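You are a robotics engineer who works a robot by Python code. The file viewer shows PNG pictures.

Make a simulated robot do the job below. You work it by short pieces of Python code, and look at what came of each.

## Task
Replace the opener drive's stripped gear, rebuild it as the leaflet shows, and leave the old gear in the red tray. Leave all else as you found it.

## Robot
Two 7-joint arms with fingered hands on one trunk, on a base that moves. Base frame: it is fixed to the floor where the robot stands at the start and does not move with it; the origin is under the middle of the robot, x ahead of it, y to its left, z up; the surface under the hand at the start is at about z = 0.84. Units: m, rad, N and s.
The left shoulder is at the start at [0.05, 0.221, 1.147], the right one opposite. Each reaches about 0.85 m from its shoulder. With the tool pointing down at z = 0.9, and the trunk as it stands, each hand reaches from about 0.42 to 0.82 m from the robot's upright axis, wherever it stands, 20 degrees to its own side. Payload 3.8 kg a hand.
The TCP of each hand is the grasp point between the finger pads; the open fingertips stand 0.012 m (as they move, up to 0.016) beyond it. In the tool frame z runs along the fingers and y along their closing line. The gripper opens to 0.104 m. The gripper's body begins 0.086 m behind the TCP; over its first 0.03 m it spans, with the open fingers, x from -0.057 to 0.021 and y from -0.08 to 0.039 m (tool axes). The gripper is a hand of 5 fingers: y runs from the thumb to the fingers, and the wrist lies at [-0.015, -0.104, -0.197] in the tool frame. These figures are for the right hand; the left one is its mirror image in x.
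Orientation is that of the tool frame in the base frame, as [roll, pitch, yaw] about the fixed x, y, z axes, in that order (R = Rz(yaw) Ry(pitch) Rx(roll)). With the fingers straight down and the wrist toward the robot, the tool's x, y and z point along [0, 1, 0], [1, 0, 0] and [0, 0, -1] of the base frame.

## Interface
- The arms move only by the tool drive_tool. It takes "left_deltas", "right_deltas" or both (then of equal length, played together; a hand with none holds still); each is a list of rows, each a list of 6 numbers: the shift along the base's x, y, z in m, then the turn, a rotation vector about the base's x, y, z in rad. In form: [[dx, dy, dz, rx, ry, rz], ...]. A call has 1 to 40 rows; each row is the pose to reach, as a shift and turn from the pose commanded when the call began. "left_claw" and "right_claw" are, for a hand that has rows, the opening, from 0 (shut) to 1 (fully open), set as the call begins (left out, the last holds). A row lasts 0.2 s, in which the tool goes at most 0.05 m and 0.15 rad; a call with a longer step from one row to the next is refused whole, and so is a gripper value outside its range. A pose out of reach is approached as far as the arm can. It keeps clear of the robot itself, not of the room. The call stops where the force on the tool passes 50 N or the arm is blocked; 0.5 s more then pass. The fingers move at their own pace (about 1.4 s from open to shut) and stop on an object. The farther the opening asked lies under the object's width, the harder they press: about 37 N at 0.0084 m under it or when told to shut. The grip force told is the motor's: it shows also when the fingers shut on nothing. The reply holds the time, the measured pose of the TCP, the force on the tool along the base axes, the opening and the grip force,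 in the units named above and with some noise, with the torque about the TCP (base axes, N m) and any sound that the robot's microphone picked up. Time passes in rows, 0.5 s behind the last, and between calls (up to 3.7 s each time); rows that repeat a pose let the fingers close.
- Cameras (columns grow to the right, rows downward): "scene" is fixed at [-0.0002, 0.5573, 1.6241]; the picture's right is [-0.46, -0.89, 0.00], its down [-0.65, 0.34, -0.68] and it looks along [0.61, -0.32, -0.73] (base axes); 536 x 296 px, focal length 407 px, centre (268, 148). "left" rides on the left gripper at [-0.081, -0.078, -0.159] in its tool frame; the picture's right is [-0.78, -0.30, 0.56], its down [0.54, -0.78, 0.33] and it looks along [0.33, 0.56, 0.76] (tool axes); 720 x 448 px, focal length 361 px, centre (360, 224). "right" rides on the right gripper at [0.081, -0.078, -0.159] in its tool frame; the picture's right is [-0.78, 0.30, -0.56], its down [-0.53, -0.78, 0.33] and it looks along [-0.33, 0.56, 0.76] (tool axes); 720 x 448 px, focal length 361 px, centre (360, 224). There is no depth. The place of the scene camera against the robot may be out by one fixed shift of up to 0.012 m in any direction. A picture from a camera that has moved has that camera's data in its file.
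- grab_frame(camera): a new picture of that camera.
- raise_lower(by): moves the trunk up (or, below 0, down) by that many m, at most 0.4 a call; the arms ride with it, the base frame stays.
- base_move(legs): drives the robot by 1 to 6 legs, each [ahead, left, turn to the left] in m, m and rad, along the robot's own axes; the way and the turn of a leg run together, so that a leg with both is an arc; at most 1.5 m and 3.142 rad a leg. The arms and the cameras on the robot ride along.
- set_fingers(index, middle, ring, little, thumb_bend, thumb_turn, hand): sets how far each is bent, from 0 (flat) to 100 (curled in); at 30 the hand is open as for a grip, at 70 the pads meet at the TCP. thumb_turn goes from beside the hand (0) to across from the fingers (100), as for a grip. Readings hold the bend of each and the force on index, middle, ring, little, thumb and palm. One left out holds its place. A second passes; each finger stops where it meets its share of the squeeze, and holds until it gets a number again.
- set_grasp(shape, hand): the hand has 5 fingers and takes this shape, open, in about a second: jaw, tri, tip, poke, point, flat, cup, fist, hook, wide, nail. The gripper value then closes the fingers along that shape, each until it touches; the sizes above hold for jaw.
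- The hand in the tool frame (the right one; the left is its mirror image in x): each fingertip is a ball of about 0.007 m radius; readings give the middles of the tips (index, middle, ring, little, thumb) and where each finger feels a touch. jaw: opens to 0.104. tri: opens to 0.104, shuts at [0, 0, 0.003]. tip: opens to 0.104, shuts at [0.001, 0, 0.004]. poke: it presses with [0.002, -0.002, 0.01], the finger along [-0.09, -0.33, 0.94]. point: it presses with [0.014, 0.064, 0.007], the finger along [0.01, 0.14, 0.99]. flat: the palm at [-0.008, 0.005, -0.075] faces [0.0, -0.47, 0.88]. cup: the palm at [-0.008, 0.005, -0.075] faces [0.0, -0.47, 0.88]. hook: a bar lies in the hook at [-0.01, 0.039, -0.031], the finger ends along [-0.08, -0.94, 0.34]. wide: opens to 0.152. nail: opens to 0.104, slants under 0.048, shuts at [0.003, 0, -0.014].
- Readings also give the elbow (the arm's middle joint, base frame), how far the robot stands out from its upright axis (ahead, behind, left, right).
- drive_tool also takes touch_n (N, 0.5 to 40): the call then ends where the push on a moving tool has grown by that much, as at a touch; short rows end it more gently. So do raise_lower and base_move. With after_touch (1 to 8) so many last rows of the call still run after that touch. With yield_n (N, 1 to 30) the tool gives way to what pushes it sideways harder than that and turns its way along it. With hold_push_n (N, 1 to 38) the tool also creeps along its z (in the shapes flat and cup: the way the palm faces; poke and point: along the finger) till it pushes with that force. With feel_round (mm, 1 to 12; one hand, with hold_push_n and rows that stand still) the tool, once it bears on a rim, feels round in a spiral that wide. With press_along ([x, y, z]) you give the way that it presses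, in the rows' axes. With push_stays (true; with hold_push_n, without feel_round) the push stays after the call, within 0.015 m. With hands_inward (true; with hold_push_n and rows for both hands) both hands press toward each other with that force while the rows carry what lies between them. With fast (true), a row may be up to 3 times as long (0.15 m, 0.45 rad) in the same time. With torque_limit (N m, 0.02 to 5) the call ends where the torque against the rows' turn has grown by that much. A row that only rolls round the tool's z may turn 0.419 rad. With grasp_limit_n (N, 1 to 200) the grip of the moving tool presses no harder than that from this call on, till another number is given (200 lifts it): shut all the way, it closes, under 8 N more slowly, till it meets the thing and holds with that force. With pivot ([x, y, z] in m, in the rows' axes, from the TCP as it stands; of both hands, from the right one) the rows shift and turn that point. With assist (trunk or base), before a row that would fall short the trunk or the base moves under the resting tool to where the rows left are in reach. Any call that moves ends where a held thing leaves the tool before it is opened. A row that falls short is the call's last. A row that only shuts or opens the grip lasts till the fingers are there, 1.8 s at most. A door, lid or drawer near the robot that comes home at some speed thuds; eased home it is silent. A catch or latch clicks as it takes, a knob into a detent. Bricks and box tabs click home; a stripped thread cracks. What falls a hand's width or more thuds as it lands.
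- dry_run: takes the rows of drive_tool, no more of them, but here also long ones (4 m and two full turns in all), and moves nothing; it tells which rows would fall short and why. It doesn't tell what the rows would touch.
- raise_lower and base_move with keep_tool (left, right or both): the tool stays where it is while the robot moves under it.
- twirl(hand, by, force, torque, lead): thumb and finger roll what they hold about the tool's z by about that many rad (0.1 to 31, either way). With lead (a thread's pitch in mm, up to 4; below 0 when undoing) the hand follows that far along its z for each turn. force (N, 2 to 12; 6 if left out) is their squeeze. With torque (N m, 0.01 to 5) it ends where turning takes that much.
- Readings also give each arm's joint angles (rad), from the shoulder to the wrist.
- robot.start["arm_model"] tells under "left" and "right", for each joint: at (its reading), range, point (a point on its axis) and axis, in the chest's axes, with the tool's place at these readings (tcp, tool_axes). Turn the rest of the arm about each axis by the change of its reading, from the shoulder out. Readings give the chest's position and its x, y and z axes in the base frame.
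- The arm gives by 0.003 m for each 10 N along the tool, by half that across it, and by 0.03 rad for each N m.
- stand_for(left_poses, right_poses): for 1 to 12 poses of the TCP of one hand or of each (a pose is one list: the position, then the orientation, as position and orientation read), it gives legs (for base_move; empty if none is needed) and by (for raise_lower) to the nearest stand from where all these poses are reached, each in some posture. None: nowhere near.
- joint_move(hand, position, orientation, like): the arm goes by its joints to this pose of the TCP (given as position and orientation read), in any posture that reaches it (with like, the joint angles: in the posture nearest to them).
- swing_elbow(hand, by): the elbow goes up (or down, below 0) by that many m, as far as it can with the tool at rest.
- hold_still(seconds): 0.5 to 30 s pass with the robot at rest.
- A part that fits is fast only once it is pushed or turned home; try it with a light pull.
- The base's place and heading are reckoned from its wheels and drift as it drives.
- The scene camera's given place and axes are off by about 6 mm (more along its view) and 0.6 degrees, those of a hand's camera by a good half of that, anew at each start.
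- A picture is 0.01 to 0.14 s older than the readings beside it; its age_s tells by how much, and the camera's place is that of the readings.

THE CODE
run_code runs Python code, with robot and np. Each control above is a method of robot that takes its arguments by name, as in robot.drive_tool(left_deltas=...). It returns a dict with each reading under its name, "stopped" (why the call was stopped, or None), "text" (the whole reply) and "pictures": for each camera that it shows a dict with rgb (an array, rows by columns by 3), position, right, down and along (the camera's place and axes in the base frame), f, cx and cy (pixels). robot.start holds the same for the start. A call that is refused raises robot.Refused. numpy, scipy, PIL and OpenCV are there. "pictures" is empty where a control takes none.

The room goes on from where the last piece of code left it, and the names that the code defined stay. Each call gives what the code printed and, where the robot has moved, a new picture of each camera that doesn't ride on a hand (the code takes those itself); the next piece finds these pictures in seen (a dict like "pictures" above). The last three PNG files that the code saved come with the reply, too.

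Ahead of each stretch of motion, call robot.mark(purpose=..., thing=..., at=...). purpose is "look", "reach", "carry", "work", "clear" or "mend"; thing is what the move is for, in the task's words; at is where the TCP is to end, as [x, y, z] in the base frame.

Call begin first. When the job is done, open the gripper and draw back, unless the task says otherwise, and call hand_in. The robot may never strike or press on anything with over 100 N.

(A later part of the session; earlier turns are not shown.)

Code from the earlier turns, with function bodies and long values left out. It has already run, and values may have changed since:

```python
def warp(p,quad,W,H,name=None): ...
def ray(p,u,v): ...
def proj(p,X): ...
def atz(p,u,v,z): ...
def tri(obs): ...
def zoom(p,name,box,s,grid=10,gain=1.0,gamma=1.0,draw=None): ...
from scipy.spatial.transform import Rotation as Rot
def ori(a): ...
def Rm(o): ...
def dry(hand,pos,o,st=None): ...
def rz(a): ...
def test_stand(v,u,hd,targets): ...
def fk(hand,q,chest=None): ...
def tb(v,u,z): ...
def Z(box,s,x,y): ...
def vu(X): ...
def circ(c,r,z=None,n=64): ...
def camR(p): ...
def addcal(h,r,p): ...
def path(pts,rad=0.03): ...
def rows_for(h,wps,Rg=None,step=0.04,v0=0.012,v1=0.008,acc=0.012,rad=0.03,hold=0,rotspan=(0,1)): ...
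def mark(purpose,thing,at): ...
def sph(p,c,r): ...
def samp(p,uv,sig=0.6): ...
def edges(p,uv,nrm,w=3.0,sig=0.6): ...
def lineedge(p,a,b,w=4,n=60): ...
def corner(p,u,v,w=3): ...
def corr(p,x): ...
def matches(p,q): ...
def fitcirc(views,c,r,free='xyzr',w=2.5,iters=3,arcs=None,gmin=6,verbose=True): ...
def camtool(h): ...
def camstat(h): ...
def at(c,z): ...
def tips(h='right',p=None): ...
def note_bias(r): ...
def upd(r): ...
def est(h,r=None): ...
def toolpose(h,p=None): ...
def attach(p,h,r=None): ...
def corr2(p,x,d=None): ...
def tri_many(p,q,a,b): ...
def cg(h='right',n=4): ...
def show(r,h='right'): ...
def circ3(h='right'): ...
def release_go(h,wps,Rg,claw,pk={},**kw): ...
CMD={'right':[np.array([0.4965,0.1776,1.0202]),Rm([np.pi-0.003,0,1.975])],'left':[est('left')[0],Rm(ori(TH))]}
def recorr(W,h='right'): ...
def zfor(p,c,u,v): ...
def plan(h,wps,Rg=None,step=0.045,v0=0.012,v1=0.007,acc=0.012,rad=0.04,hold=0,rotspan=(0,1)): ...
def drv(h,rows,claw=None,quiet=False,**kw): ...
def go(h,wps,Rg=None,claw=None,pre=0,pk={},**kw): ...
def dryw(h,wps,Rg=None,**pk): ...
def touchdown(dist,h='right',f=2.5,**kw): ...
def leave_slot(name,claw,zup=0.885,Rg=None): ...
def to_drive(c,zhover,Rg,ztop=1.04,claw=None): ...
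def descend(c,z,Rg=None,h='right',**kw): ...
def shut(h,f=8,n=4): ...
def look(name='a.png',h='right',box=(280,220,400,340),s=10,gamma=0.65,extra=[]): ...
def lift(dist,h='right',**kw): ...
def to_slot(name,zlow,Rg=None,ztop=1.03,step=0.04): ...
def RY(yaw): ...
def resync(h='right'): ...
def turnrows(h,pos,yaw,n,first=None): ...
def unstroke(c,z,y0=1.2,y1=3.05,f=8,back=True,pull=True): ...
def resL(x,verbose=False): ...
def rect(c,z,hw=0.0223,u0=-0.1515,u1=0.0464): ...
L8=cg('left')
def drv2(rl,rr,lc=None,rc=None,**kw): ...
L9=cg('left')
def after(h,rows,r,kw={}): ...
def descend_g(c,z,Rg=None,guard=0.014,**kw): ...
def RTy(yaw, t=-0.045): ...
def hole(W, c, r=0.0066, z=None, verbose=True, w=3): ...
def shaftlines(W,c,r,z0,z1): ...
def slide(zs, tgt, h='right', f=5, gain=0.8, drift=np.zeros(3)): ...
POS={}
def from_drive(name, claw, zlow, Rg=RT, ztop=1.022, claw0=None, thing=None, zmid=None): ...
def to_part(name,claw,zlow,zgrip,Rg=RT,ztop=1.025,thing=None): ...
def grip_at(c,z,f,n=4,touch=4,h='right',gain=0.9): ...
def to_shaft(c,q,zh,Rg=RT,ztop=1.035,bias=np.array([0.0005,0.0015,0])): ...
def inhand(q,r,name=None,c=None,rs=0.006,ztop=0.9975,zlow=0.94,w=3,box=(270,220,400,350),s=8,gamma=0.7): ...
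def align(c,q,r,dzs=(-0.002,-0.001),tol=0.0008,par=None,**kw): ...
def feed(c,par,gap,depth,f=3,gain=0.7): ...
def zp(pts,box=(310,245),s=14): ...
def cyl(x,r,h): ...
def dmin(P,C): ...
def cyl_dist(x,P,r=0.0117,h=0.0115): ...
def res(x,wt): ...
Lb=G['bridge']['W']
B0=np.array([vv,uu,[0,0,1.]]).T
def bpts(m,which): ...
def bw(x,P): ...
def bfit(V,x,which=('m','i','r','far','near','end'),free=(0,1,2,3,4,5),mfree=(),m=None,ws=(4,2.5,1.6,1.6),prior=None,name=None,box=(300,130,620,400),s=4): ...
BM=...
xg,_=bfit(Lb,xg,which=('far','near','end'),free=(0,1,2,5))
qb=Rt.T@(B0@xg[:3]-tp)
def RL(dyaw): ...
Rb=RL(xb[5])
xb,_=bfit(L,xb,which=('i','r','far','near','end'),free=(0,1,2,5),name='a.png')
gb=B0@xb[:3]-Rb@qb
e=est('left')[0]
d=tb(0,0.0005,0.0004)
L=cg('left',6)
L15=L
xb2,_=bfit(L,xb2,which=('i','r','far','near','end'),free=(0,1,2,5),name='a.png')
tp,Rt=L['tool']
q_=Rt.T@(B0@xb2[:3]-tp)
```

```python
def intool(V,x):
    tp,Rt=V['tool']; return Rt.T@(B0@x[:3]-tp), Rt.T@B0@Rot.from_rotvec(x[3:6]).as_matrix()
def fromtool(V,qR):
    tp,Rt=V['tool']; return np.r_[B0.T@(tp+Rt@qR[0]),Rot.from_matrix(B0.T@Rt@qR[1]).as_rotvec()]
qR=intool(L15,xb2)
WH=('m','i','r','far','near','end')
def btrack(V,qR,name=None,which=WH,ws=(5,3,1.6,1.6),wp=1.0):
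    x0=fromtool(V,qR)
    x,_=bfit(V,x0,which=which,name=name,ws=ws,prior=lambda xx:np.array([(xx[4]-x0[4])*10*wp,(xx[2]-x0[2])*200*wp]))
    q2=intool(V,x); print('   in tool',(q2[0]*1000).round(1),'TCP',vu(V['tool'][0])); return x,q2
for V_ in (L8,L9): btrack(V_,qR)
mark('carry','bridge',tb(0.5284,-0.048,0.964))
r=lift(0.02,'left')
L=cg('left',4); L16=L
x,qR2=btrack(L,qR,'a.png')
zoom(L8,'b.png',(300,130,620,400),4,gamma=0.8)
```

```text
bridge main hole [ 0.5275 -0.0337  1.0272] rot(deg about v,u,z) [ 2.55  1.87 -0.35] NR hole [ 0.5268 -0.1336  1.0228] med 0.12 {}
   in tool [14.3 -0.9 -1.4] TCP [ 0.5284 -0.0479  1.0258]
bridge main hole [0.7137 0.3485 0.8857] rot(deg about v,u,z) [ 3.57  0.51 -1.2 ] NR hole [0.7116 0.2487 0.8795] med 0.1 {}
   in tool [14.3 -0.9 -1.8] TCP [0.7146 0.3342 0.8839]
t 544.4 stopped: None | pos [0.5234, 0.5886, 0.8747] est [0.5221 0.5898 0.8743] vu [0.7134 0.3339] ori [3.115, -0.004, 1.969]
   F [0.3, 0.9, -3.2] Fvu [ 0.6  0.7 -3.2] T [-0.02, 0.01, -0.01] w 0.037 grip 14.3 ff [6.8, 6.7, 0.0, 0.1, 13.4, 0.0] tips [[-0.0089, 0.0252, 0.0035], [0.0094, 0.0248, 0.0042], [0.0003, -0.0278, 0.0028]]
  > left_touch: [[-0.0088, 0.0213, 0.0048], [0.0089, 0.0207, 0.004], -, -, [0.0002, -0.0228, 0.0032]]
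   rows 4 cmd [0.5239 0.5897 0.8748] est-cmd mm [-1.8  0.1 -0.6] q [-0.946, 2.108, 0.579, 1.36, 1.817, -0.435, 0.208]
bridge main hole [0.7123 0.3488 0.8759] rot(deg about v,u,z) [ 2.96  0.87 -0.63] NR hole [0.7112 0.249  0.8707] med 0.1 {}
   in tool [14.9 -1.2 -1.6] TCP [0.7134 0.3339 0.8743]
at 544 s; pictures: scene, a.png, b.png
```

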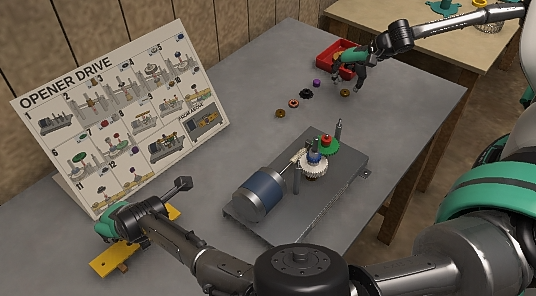

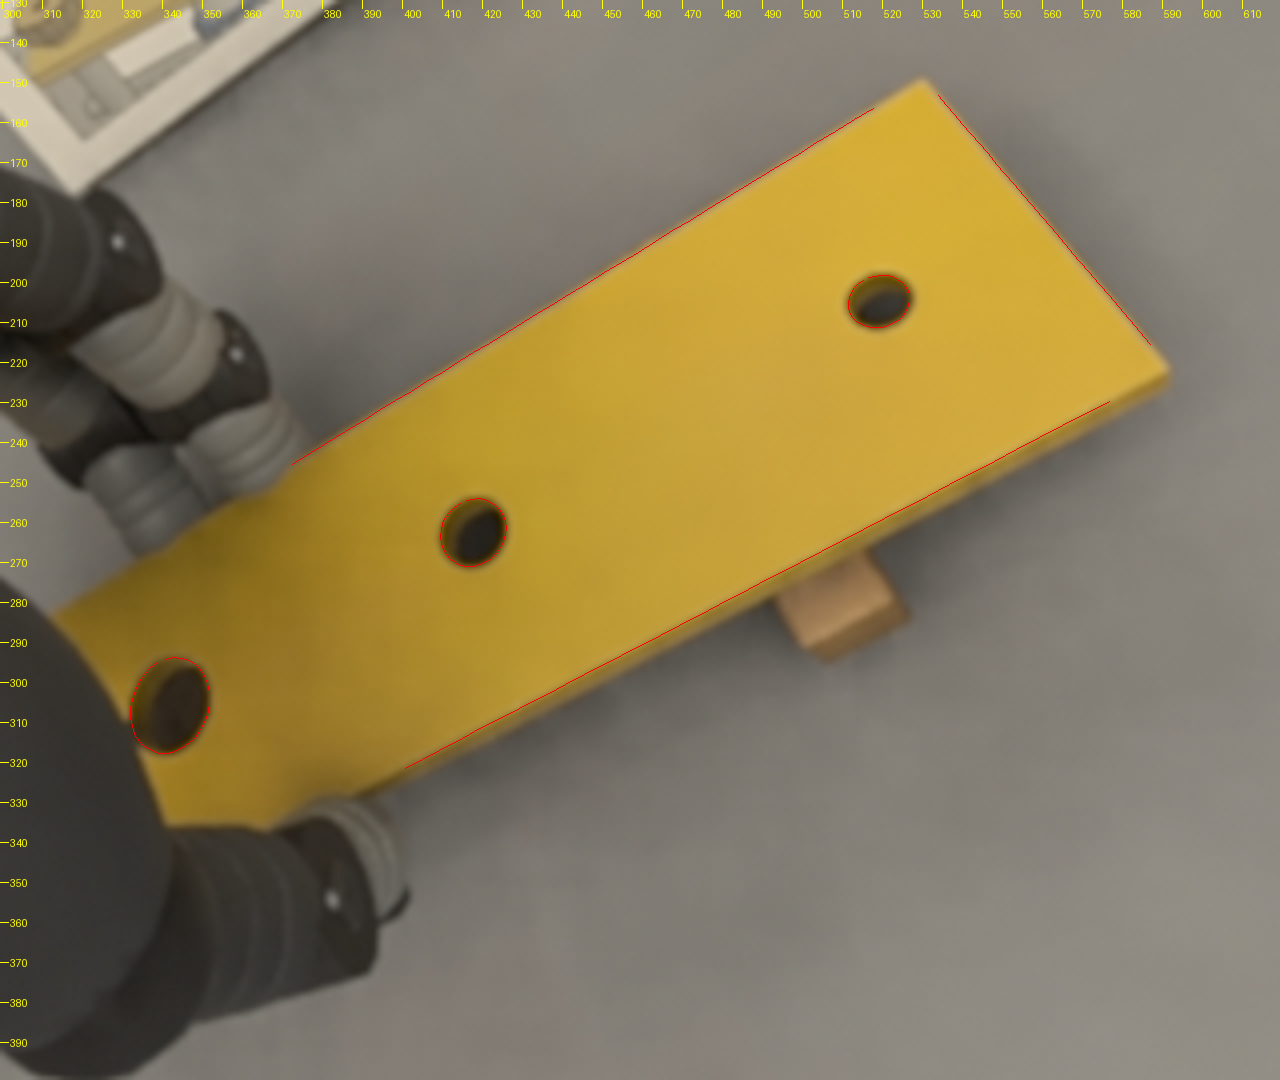

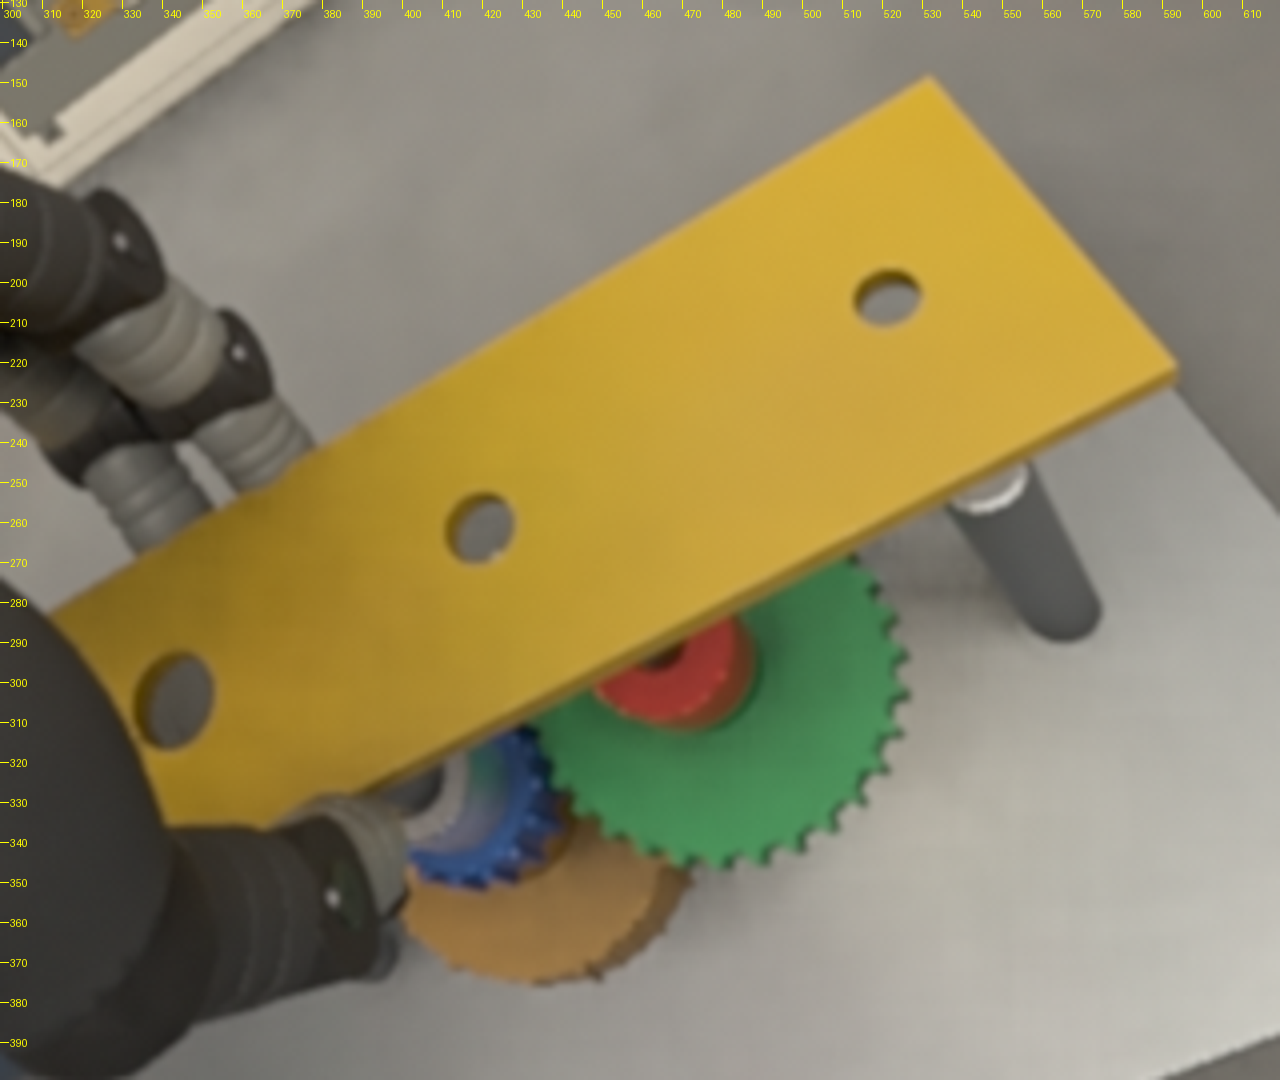

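```python
def bgoal(V,x,pos,rot):
    # tool pose that puts the bridge at pos (vu) with rot (about v,u,z)
    q_,R_=intool(V,x); Rt=B0@Rot.from_rotvec(rot).as_matrix()@R_.T
    return B0@np.array(pos)-Rt@q_,Rt
def cmd_for(h,tp_goal,R_goal,V):
    tp,Rt=V['tool']; return CMD[h][0]+tp_goal-tp,R_goal@Rt.T@CMD[h][1]
BT=np.array([0.5281,-0.0330])
tg,Rg_=bgoal(L16,x,[BT[0],BT[1],1.009],np.radians([0.8,0.8,0.05]))
_,Rc=cmd_for('left',tg,Rg_,L16)
print(vu(tg),Rot.from_matrix(Rc).as_euler('xyz'))
p=CMD['left'][0]
wps=[at(p,0.96),at(p+(tg-p)*0.3,1.03),at(tg,1.03),tg]
assert dryw('left',wps,Rc)
r=go('left',wps,Rc,pk=dict(step=0.04,rad=0.03,v0=0.015,v1=0.005,acc=0.01,hold=1))
L=cg('left',4); L17=L
x,qR2=btrack(L,qR2,'a.png')
def drawdrive(V,name,box,s,extra=[]):
    M_=tb(BT[0],BT[1],0); I_=M_+tb(0.0002,-0.047,0); R_=M_+tb(0.0002,-0.1003,0)
    zoom(V,name,box,s,gamma=0.7,draw=[(circ(M_,0.0045,0.9975),(0,255,0)),(circ(I_,0.003,0.968),(0,255,0)),(circ(R_,0.003,0.980),(0,255,0)),(circ(R_,0.0065,0.9605),(0,255,255)),(circ(R_,0.0065,0.8655),(0,255,255)),(circ(I_,0.0117,0.959),(0,255,255))]+extra)
drawdrive(L,'a.png',(310,150,600,360),5)
drawdrive(L8,'b.png',(310,150,600,360),5)
```

```text
[ 0.5294 -0.048   1.0079] [3.1152 0.0375 1.9837]
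t 548.5 stopped: None | pos [0.5064, 0.1649, 1.0117] est [0.5062 0.165  1.0107] vu [ 0.5301 -0.0496] ori [3.115, 0.034, 1.983]
   F [-0.5, 0.8, -3.2] Fvu [-0.1  0.9 -3.2] T [-0.04, 0.01, -0.02] w 0.0369 grip 15.7 ff [6.8, 6.5, 0.0, 0.0, 13.3, 0.1] tips [[-0.0089, 0.0252, 0.0035], [0.0094, 0.0248, 0.0042], [0.0003, -0.0278, 0.0028]]
  > left_touch: [[-0.0093, 0.0213, 0.0043], [0.0093, 0.0212, 0.0038], -, -, [0.0004, -0.0231, 0.003]]
   rows 18 cmd [0.5049 0.1662 1.0079] est-cmd mm [ 1.3 -1.2  2.7] q [-0.705, 2.454, 1.058, 2.307, 1.271, -1.168, 1.691]
bridge main hole [ 0.5289 -0.0346  1.0114] rot(deg about v,u,z) [ 2.32  1.28 -0.2 ] NR hole [ 0.5285 -0.1346  1.0074] med 0.11 {}
   in tool [15.  -1.  -1.3] TCP [ 0.5301 -0.0496  1.0107]
at 548 s; pictures: scene, a.png, b.png
```

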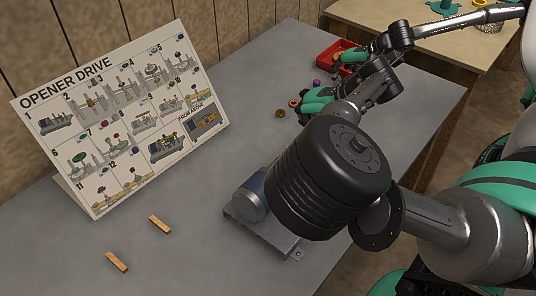

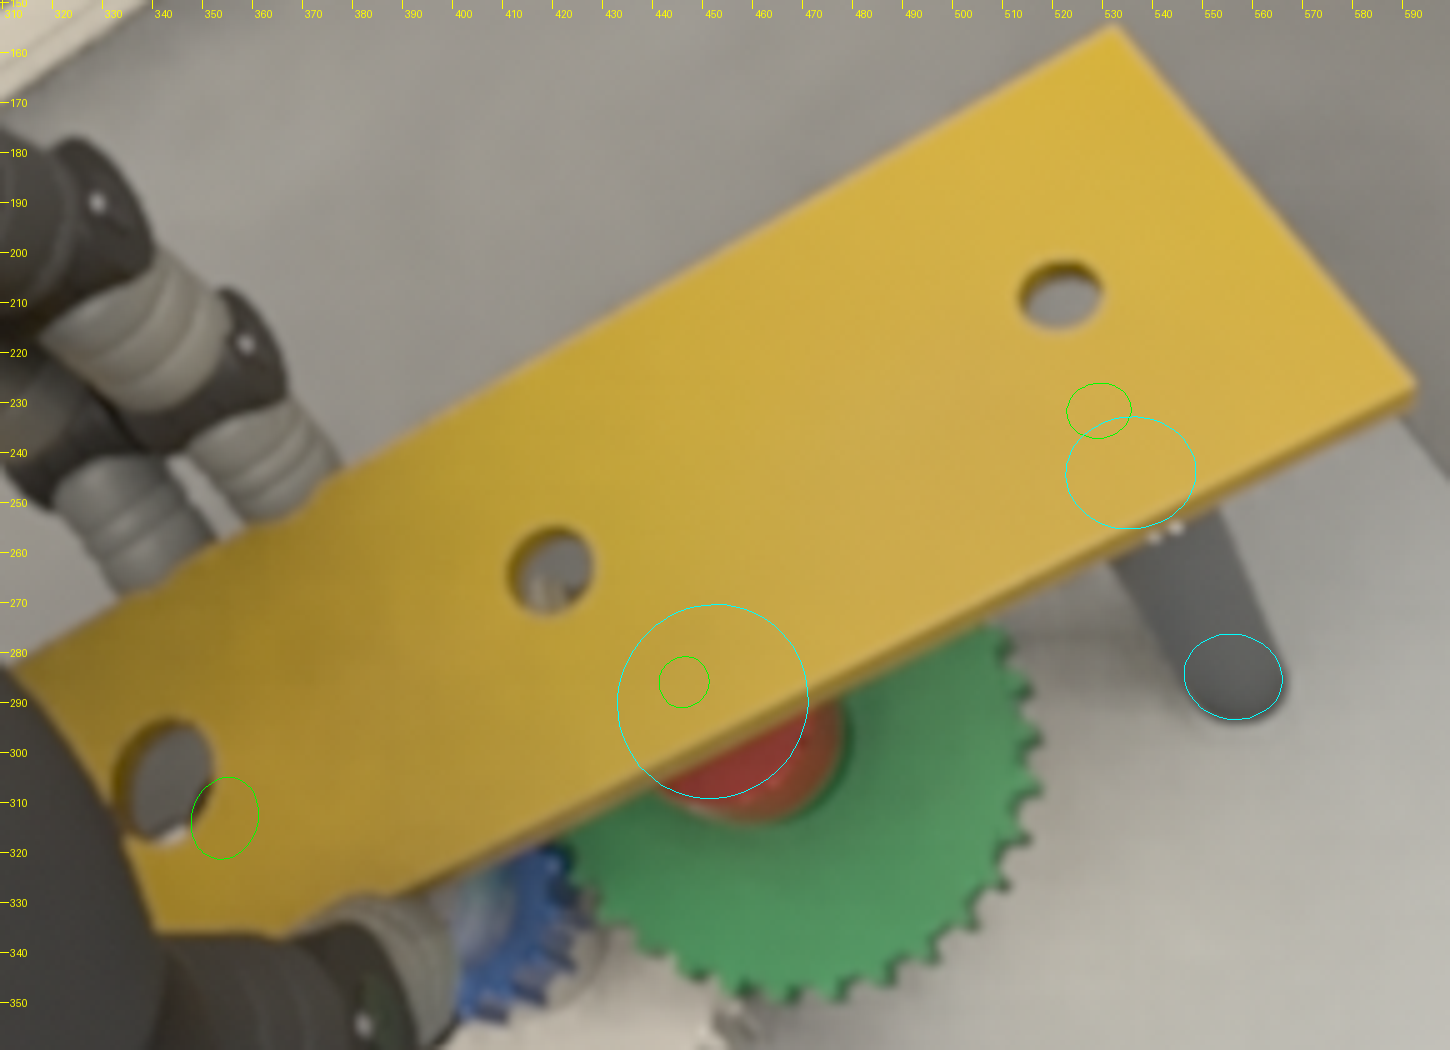

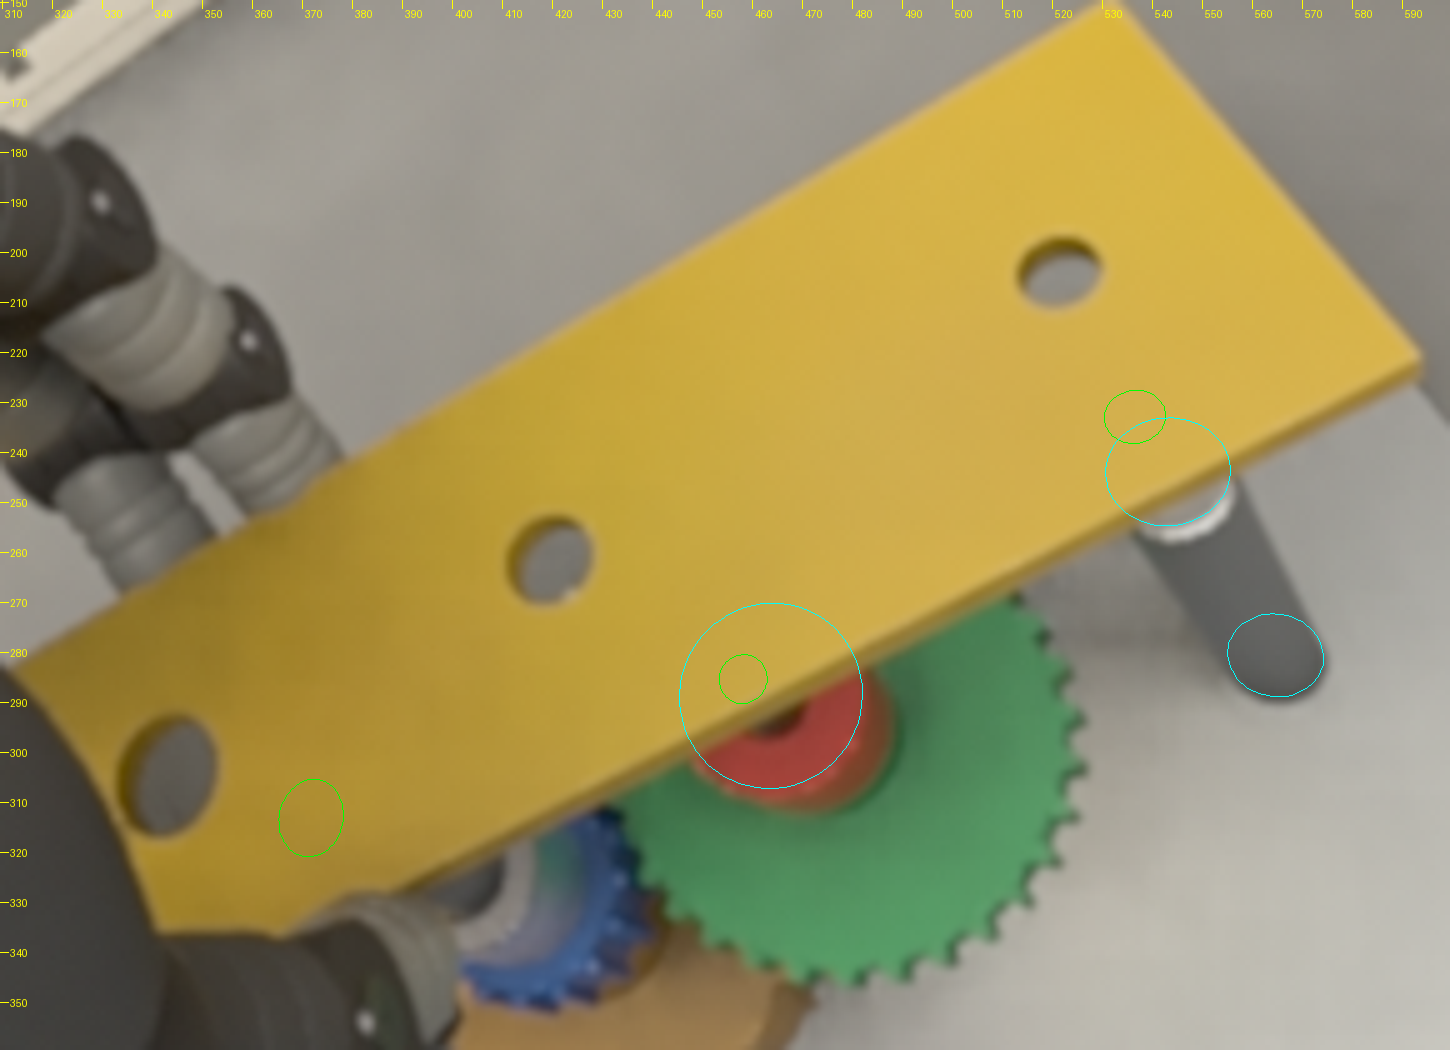

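```python
def bmove(V,x,pos,rot,n=2,gain=1.0,**kw):
    tg,Rg_=bgoal(V,x,pos,rot); pc,Rc=cmd_for('left',tg,Rg_,V)
    d=pc-CMD['left'][0]; d[:2]*=gain; rv=Rot.from_matrix(Rc@CMD['left'][1].T).as_rotvec()*gain
    rows=[np.r_[d[:2],d[2]*(i+1)/n,rv] for i in range(n)]
    r=drv('left',rows,quiet=True,**kw)
    print('t',r['t'],'STOP' if r['stopped'] else '','F',vu(np.array(r['left_force'])).round(1),'T',vu(np.array(r['left_ft_torque'])).round(3),'ff',r['left_finger forces'])
    return r
r=bmove(L,x,[BT[0],BT[1],1.0055],np.radians([1.3,1.28,0.05]))
L=cg('left',4); x,qR2=btrack(L,qR2); drawdrive(L,'a.png',(310,150,600,360),5)
if np.linalg.norm(x[:2]-BT)<0.0012:
    r=bmove(L,x,[BT[0],BT[1],0.9915],np.r_[x[3],x[4],np.radians(0.05)],n=4,gain=0.8,touch_n=3)
    L=cg('left',4); x,qR2=btrack(L,qR2,which=WH[1:]); drawdrive(L,'b.png',(310,150,600,360),5)
```

```text
t 549.2  F [ 0.2  0.9 -3.5] T [ 0.028 -0.012  0.   ] ff [7.7, 6.2, 0.0, 0.1, 13.7, 0.0]
bridge main hole [ 0.5282 -0.0326  1.0048] rot(deg about v,u,z) [ 0.31  1.37 -0.59] NR hole [ 0.5271 -0.1326  1.0043] med 0.1 {}
   in tool [14.9 -0.5 -1. ] TCP [ 0.5287 -0.0475  1.0047]
t 550.4  F [ 0.4  0.4 -2.9] T [ 0.01  -0.026  0.03 ] ff [7.5, 6.2, 0.0, 0.1, 13.8, 0.1]
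bridge main hole [ 0.5274 -0.0338  0.9891] rot(deg about v,u,z) [0.33 0.87 0.02] NR hole [ 0.5274 -0.1338  0.9885] med 0.1 {}
   in tool [14.8 -0.3 -0.6] TCP [ 0.5279 -0.0486  0.9893]
at 550 s; pictures: scene, a.png, b.png
```

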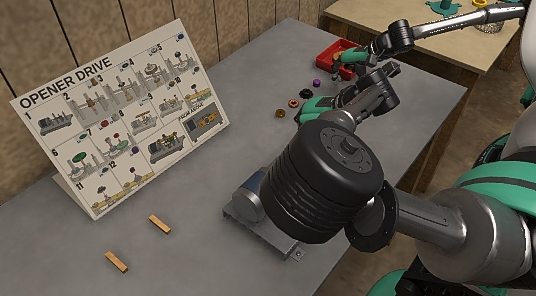

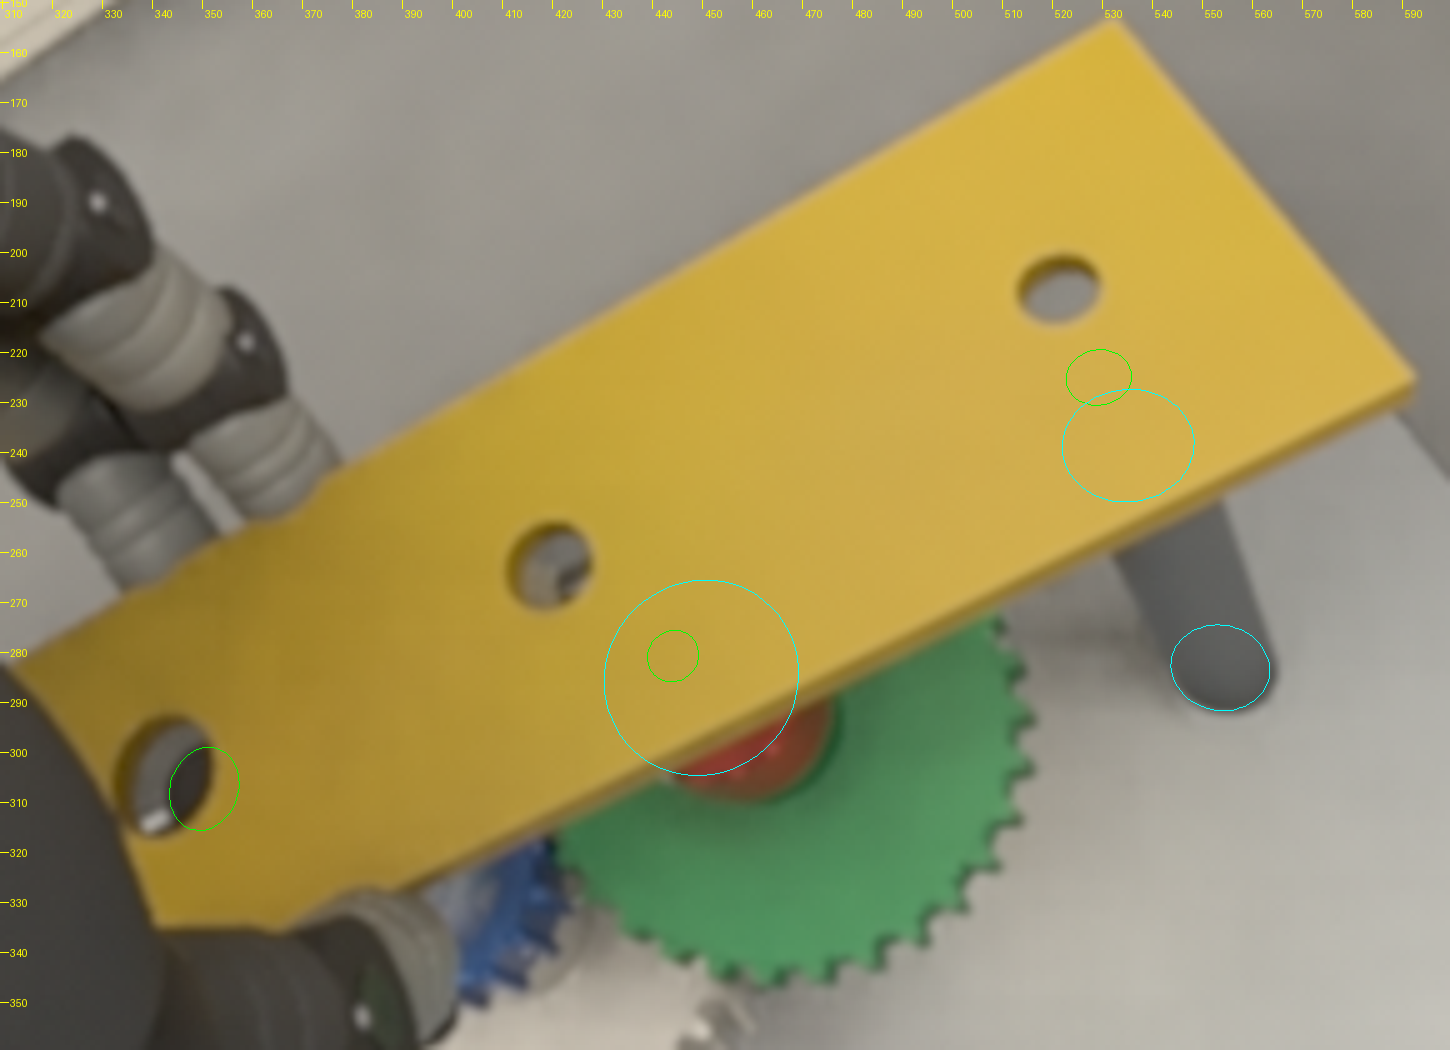

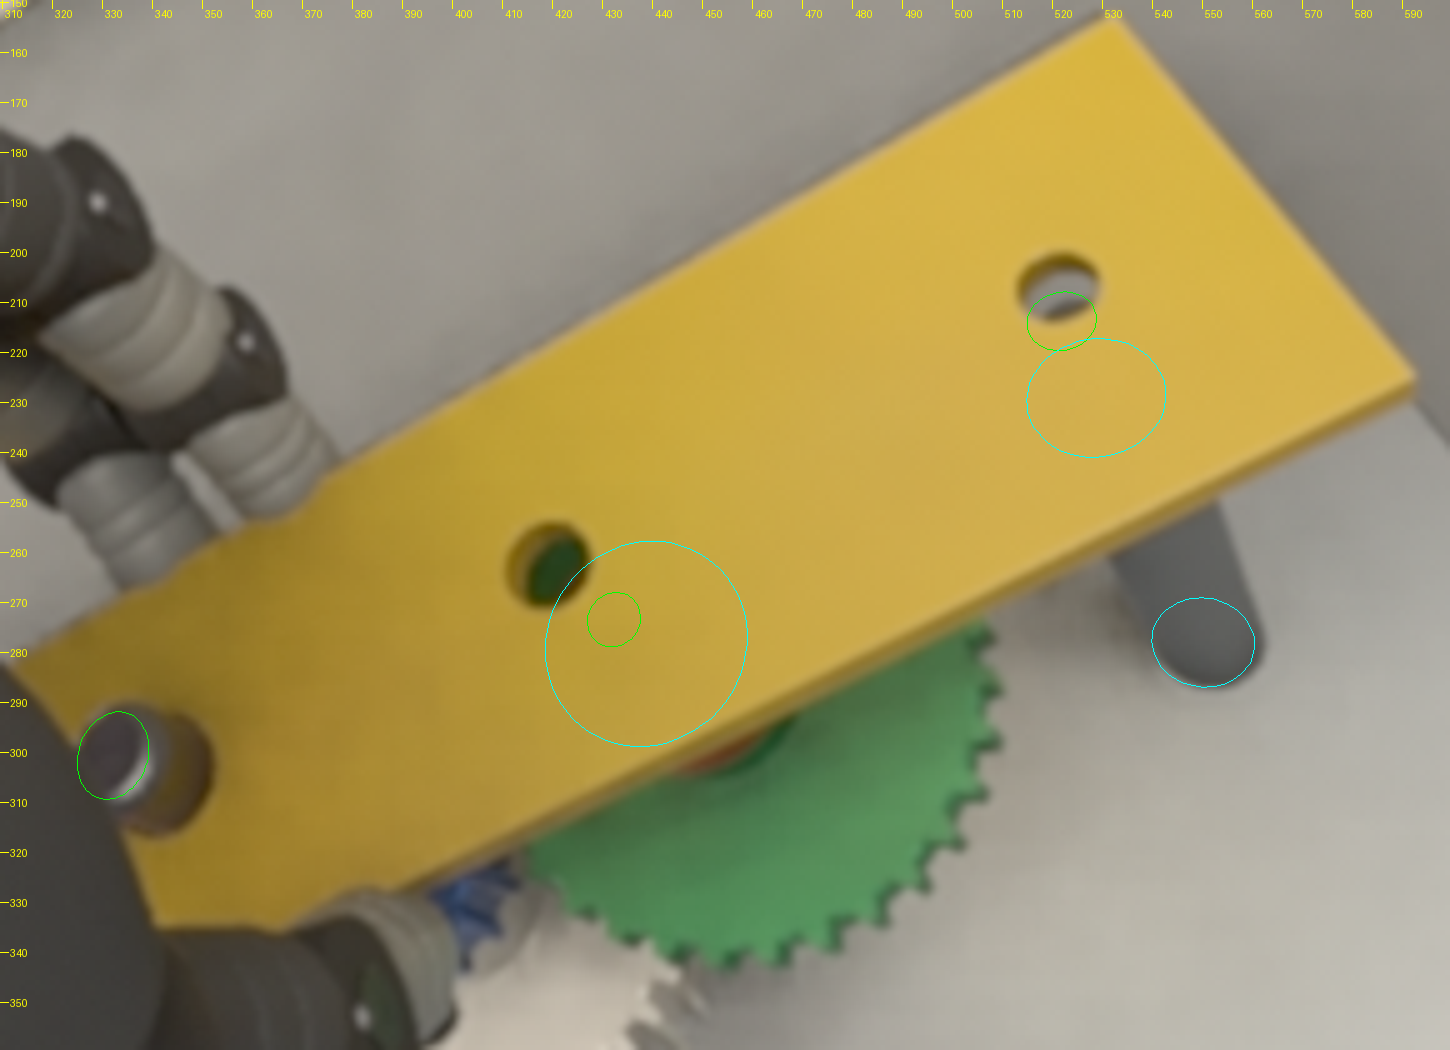

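```python
L=cg('left',8); L18=L; x,qR2=btrack(L,qR2,which=WH[1:])
hr=bw(x,[0,BM['ur'],0])[0]
zoom(L,'a.png',(505,192,540,227),26,gamma=1.0,draw=[(circ(hr,0.0035),(255,0,0)),(circ(hr,0.0035,hr[2]-0.004),(255,128,0)),(circ(hr,0.003,0.980),(0,255,0))])
hb=bw(xg,[0,BM['ur'],0])[0]
zoom(Lb,'b.png',(497,172,532,212),24,gamma=1.0,draw=[(circ(hb,0.0035),(255,0,0)),(circ(hb,0.003,0.980),(0,255,0))])
```

```text
bridge main hole [ 0.5274 -0.0338  0.9892] rot(deg about v,u,z) [0.39 0.87 0.04] NR hole [ 0.5274 -0.1339  0.9885] med 0.1 {}
   in tool [14.8 -0.3 -0.7] TCP [ 0.5279 -0.0486  0.9893]
at 550 s; pictures: a.png, b.png
```

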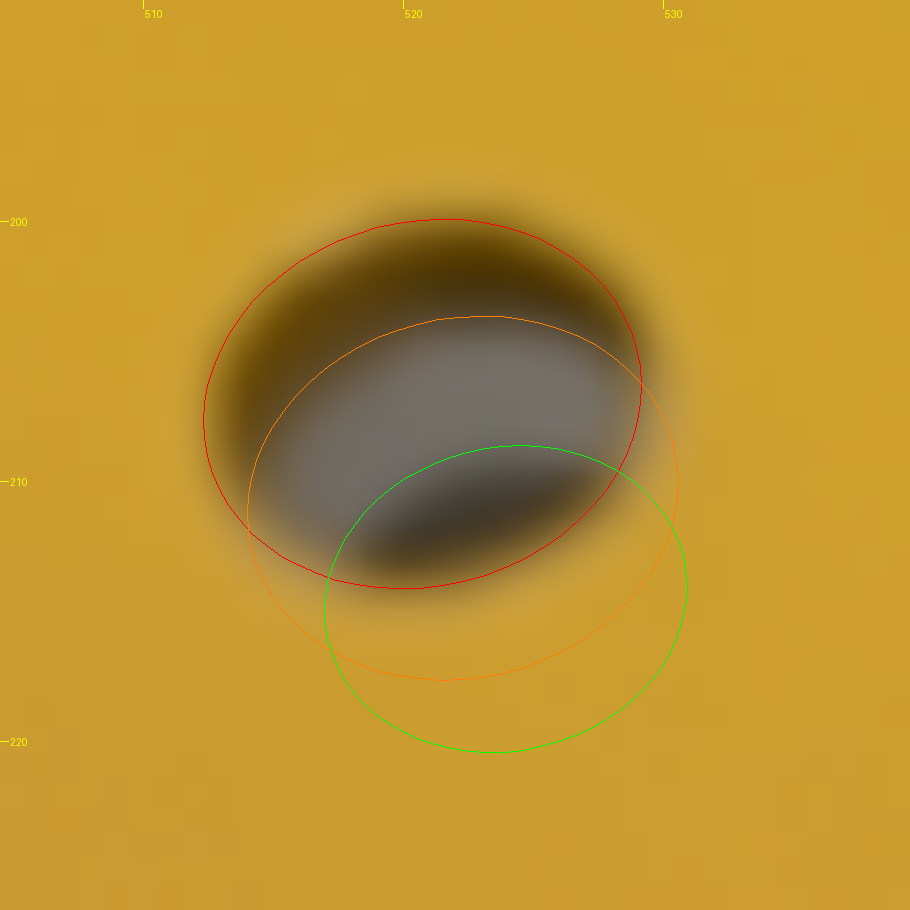

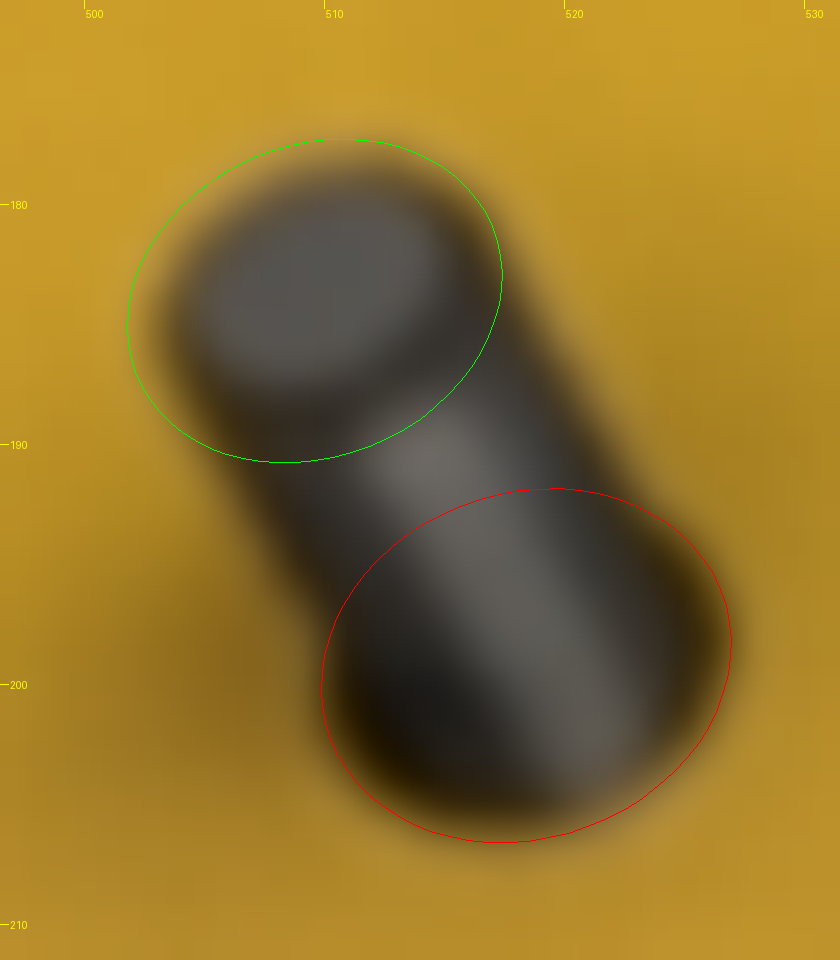

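```python
c=tb(0.0001,0.0003,0)
r=drv('left',[c+[0,0,-z] for z in (0.003,0.006,0.009,0.013)],touch_n=3.5)
L=cg('left',4); x,qR2=btrack(L,qR2,which=('i','far','near','end')); drawdrive(L,'a.png',(310,150,600,360),5)
if not r['stopped'] and abs(np.degrees(x[3]))<2 and abs(np.degrees(x[5]))<0.5:
    e=est('left')[0]; dz=e[2]-0.9595
    r=drv('left',[[0,0,-dz*(i+1)/5] for i in range(5)],touch_n=5)
    L=cg('left',4); x,qR2=btrack(L,qR2,which=('far','near','end')); drawdrive(L,'b.png',(310,150,600,360),5)
```

```text
t 551.6 stopped: None | pos [0.5036, 0.1672, 0.9766] est [0.5041 0.1668 0.9771] vu [ 0.5289 -0.0471] ori [3.111, 0.053, 1.992]
   F [0.1, -0.6, -2.5] Fvu [-0.1 -0.6 -2.5] T [0.02, 0.0, 0.0] w 0.0359 grip 15.1 ff [7.6, 6.3, 0.0, 0.0, 13.8, 0.0] tips [[-0.0091, 0.0265, 0.0036], [0.0095, 0.0255, 0.0042], [0.0003, -0.0278, 0.0028]]
  > left_touch: [[-0.0085, 0.021, 0.0035], [0.0092, 0.0209, 0.0043], -, -, [-0.0002, -0.0231, 0.0026]]
   rows 4 cmd [0.5037 0.1674 0.976 ] est-cmd mm [ 0.3 -0.6  1.2] q [-0.759, 2.457, 0.995, 2.337, 1.143, -1.133, 1.785]
bridge main hole [ 0.5282 -0.0327  0.9773] rot(deg about v,u,z) [0.86 1.12 0.23] NR hole [ 0.5286 -0.1327  0.9758] med 0.1 {}
   in tool [14.4 -0.5 -1. ] TCP [ 0.5289 -0.0471  0.9771]
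t 553.2 stopped: stopped in row 5 (left hand): the force on the tool changed by as much as was asked; the commanded pose now lies on the row's line, as far along as the tool got | pos [0.5036, 0.1664, 0.9656] est [0.5038 0.1668 0.9654] vu [ 0.5286 -0.047 ] ori [3.111, 0.053, 1.992]
   F [1.1, -1.5, -1.0] Fvu [ 0.4 -1.8 -1. ] T [-0.02, 0.0, -0.02] w 0.0359 grip 15.1 ff [8.0, 6.5, 0.1, 0.0, 13.8, 0.0] tips [[-0.0091, 0.0265, 0.0036], [0.0095, 0.0255, 0.0042], [0.0003, -0.0278, 0.0028]]
  > left_touch: [[-0.0086, 0.0211, 0.0037], [0.009, 0.0206, 0.0033], -, -, [-0.0003, -0.0223, 0.0031]]
  > stopped in row 5 (left hand): the force on the tool changed by as much as was asked; the commanded pose now lies on the row's line, as far along as the tool got
   rows 5 cmd [0.5037 0.1674 0.9654] est-cmd mm [ 0.1 -0.7  0. ] q [-0.78, 2.468, 0.974, 2.339, 1.101, -1.124, 1.815]
bridge main hole [ 0.5281 -0.0325  0.9652] rot(deg about v,u,z) [-0.67  1.17  0.01] NR hole [ 0.5281 -0.1325  0.9663] med 0.09 {}
   in tool [14.5 -0.3 -0.6] TCP [ 0.5286 -0.047   0.9654]
at 553 s; pictures: scene, a.png, b.png
```

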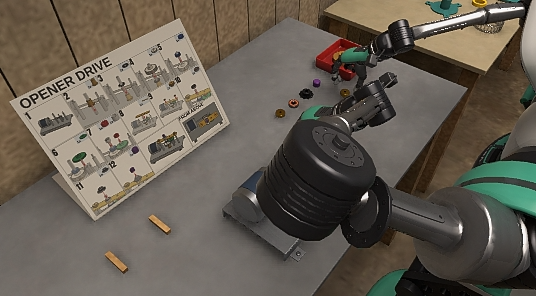

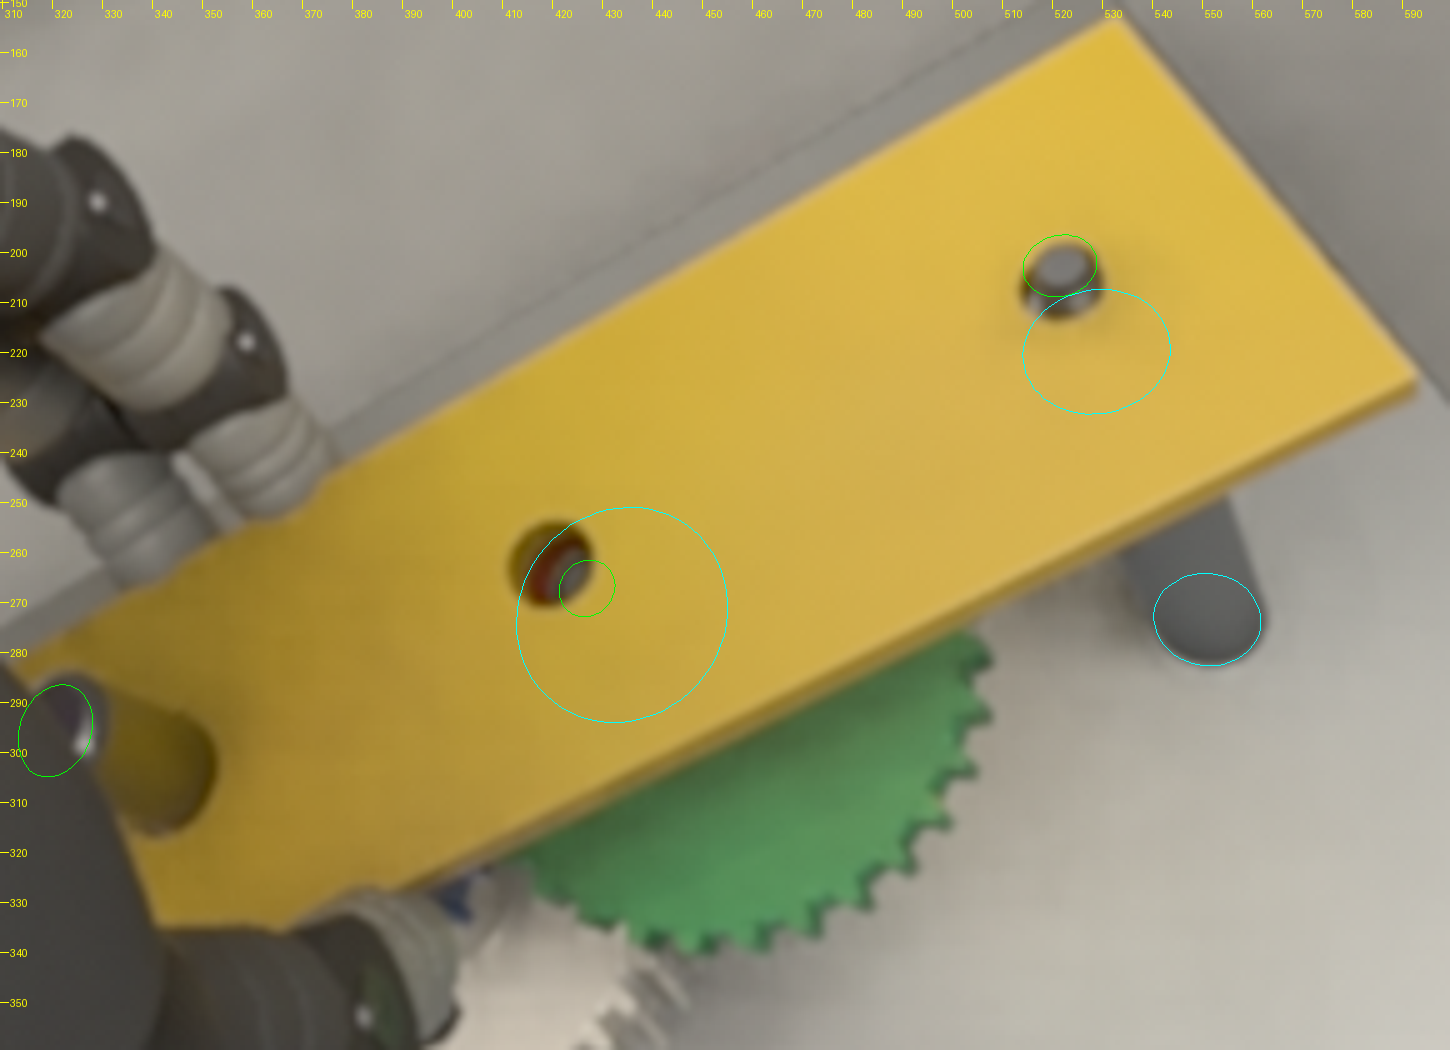

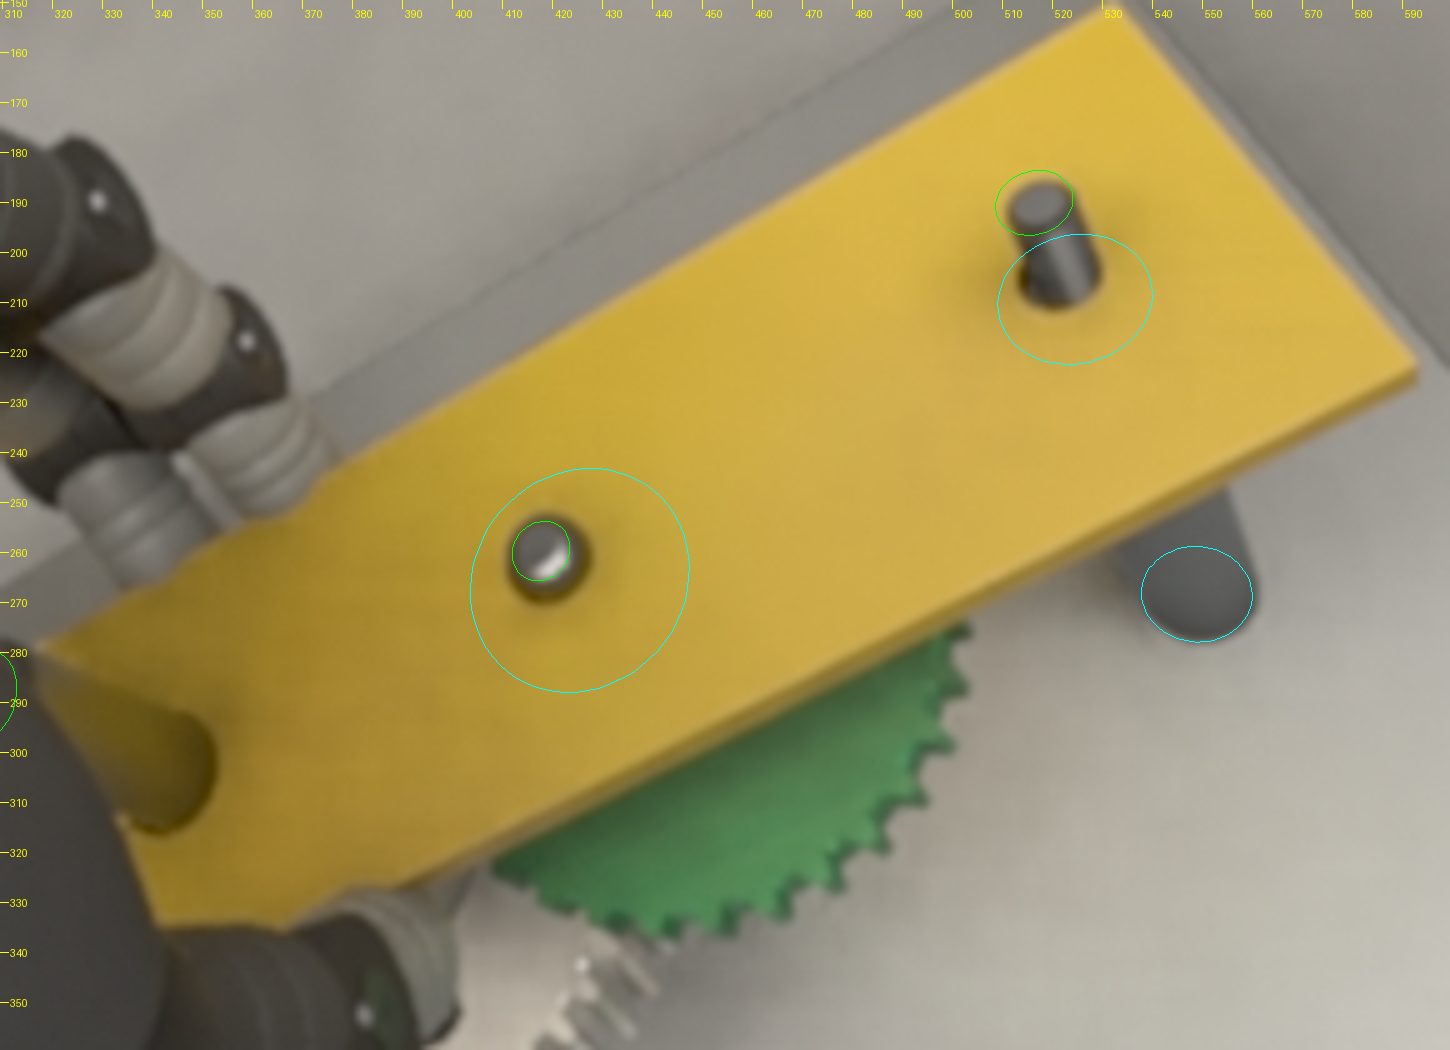

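```python
p=CMD['left'][0]
mark('clear','bridge',tb(0.70,0.332,1.0))
r=go('left',[at(p,1.016)],claw=0.58,pre=1,pk=dict(v0=0.006,step=0.03,v1=0.02),quiet=True)
L=cg('left',6); L19=L
x,_=bfit(L,np.r_[0.528,-0.0328,0.9644,0,0,0],which=('far','near','end'),free=(0,1,2,3,5))
drawdrive(L,'a.png',(330,170,620,400),5,extra=[(bw(np.r_[0.528,-0.0328,0.9644,0,0,0],bpts(BM,(k,))[0]),(255,0,0)) for k in ('far','near','end','r')])
W=cg(); par,q=hole(W,atz(W,328.5,289,0.8565),r=0.0034,z=0.8565); POS['nutR']=par[:3]
pf=fitcirc([W],par[:3],0.0137,free='xyr',w=2)
```

```text
bridge main hole [ 0.5278 -0.0327  0.965 ] rot(deg about v,u,z) [0.29 0.   0.42] NR hole [ 0.5285 -0.1327  0.9645] med 0.1 {}
hole vu [ 0.6366 -0.368   0.8565] r 0.00332 tool [ 0.6 -1.2 25. ] px [329.6 288.6]
circle [ 0.7302 -0.0849  0.8565  0.0135] vu [ 0.6364 -0.3679  0.8565] med 0.2 n 90
at 556 s; pictures: scene, a.png
```

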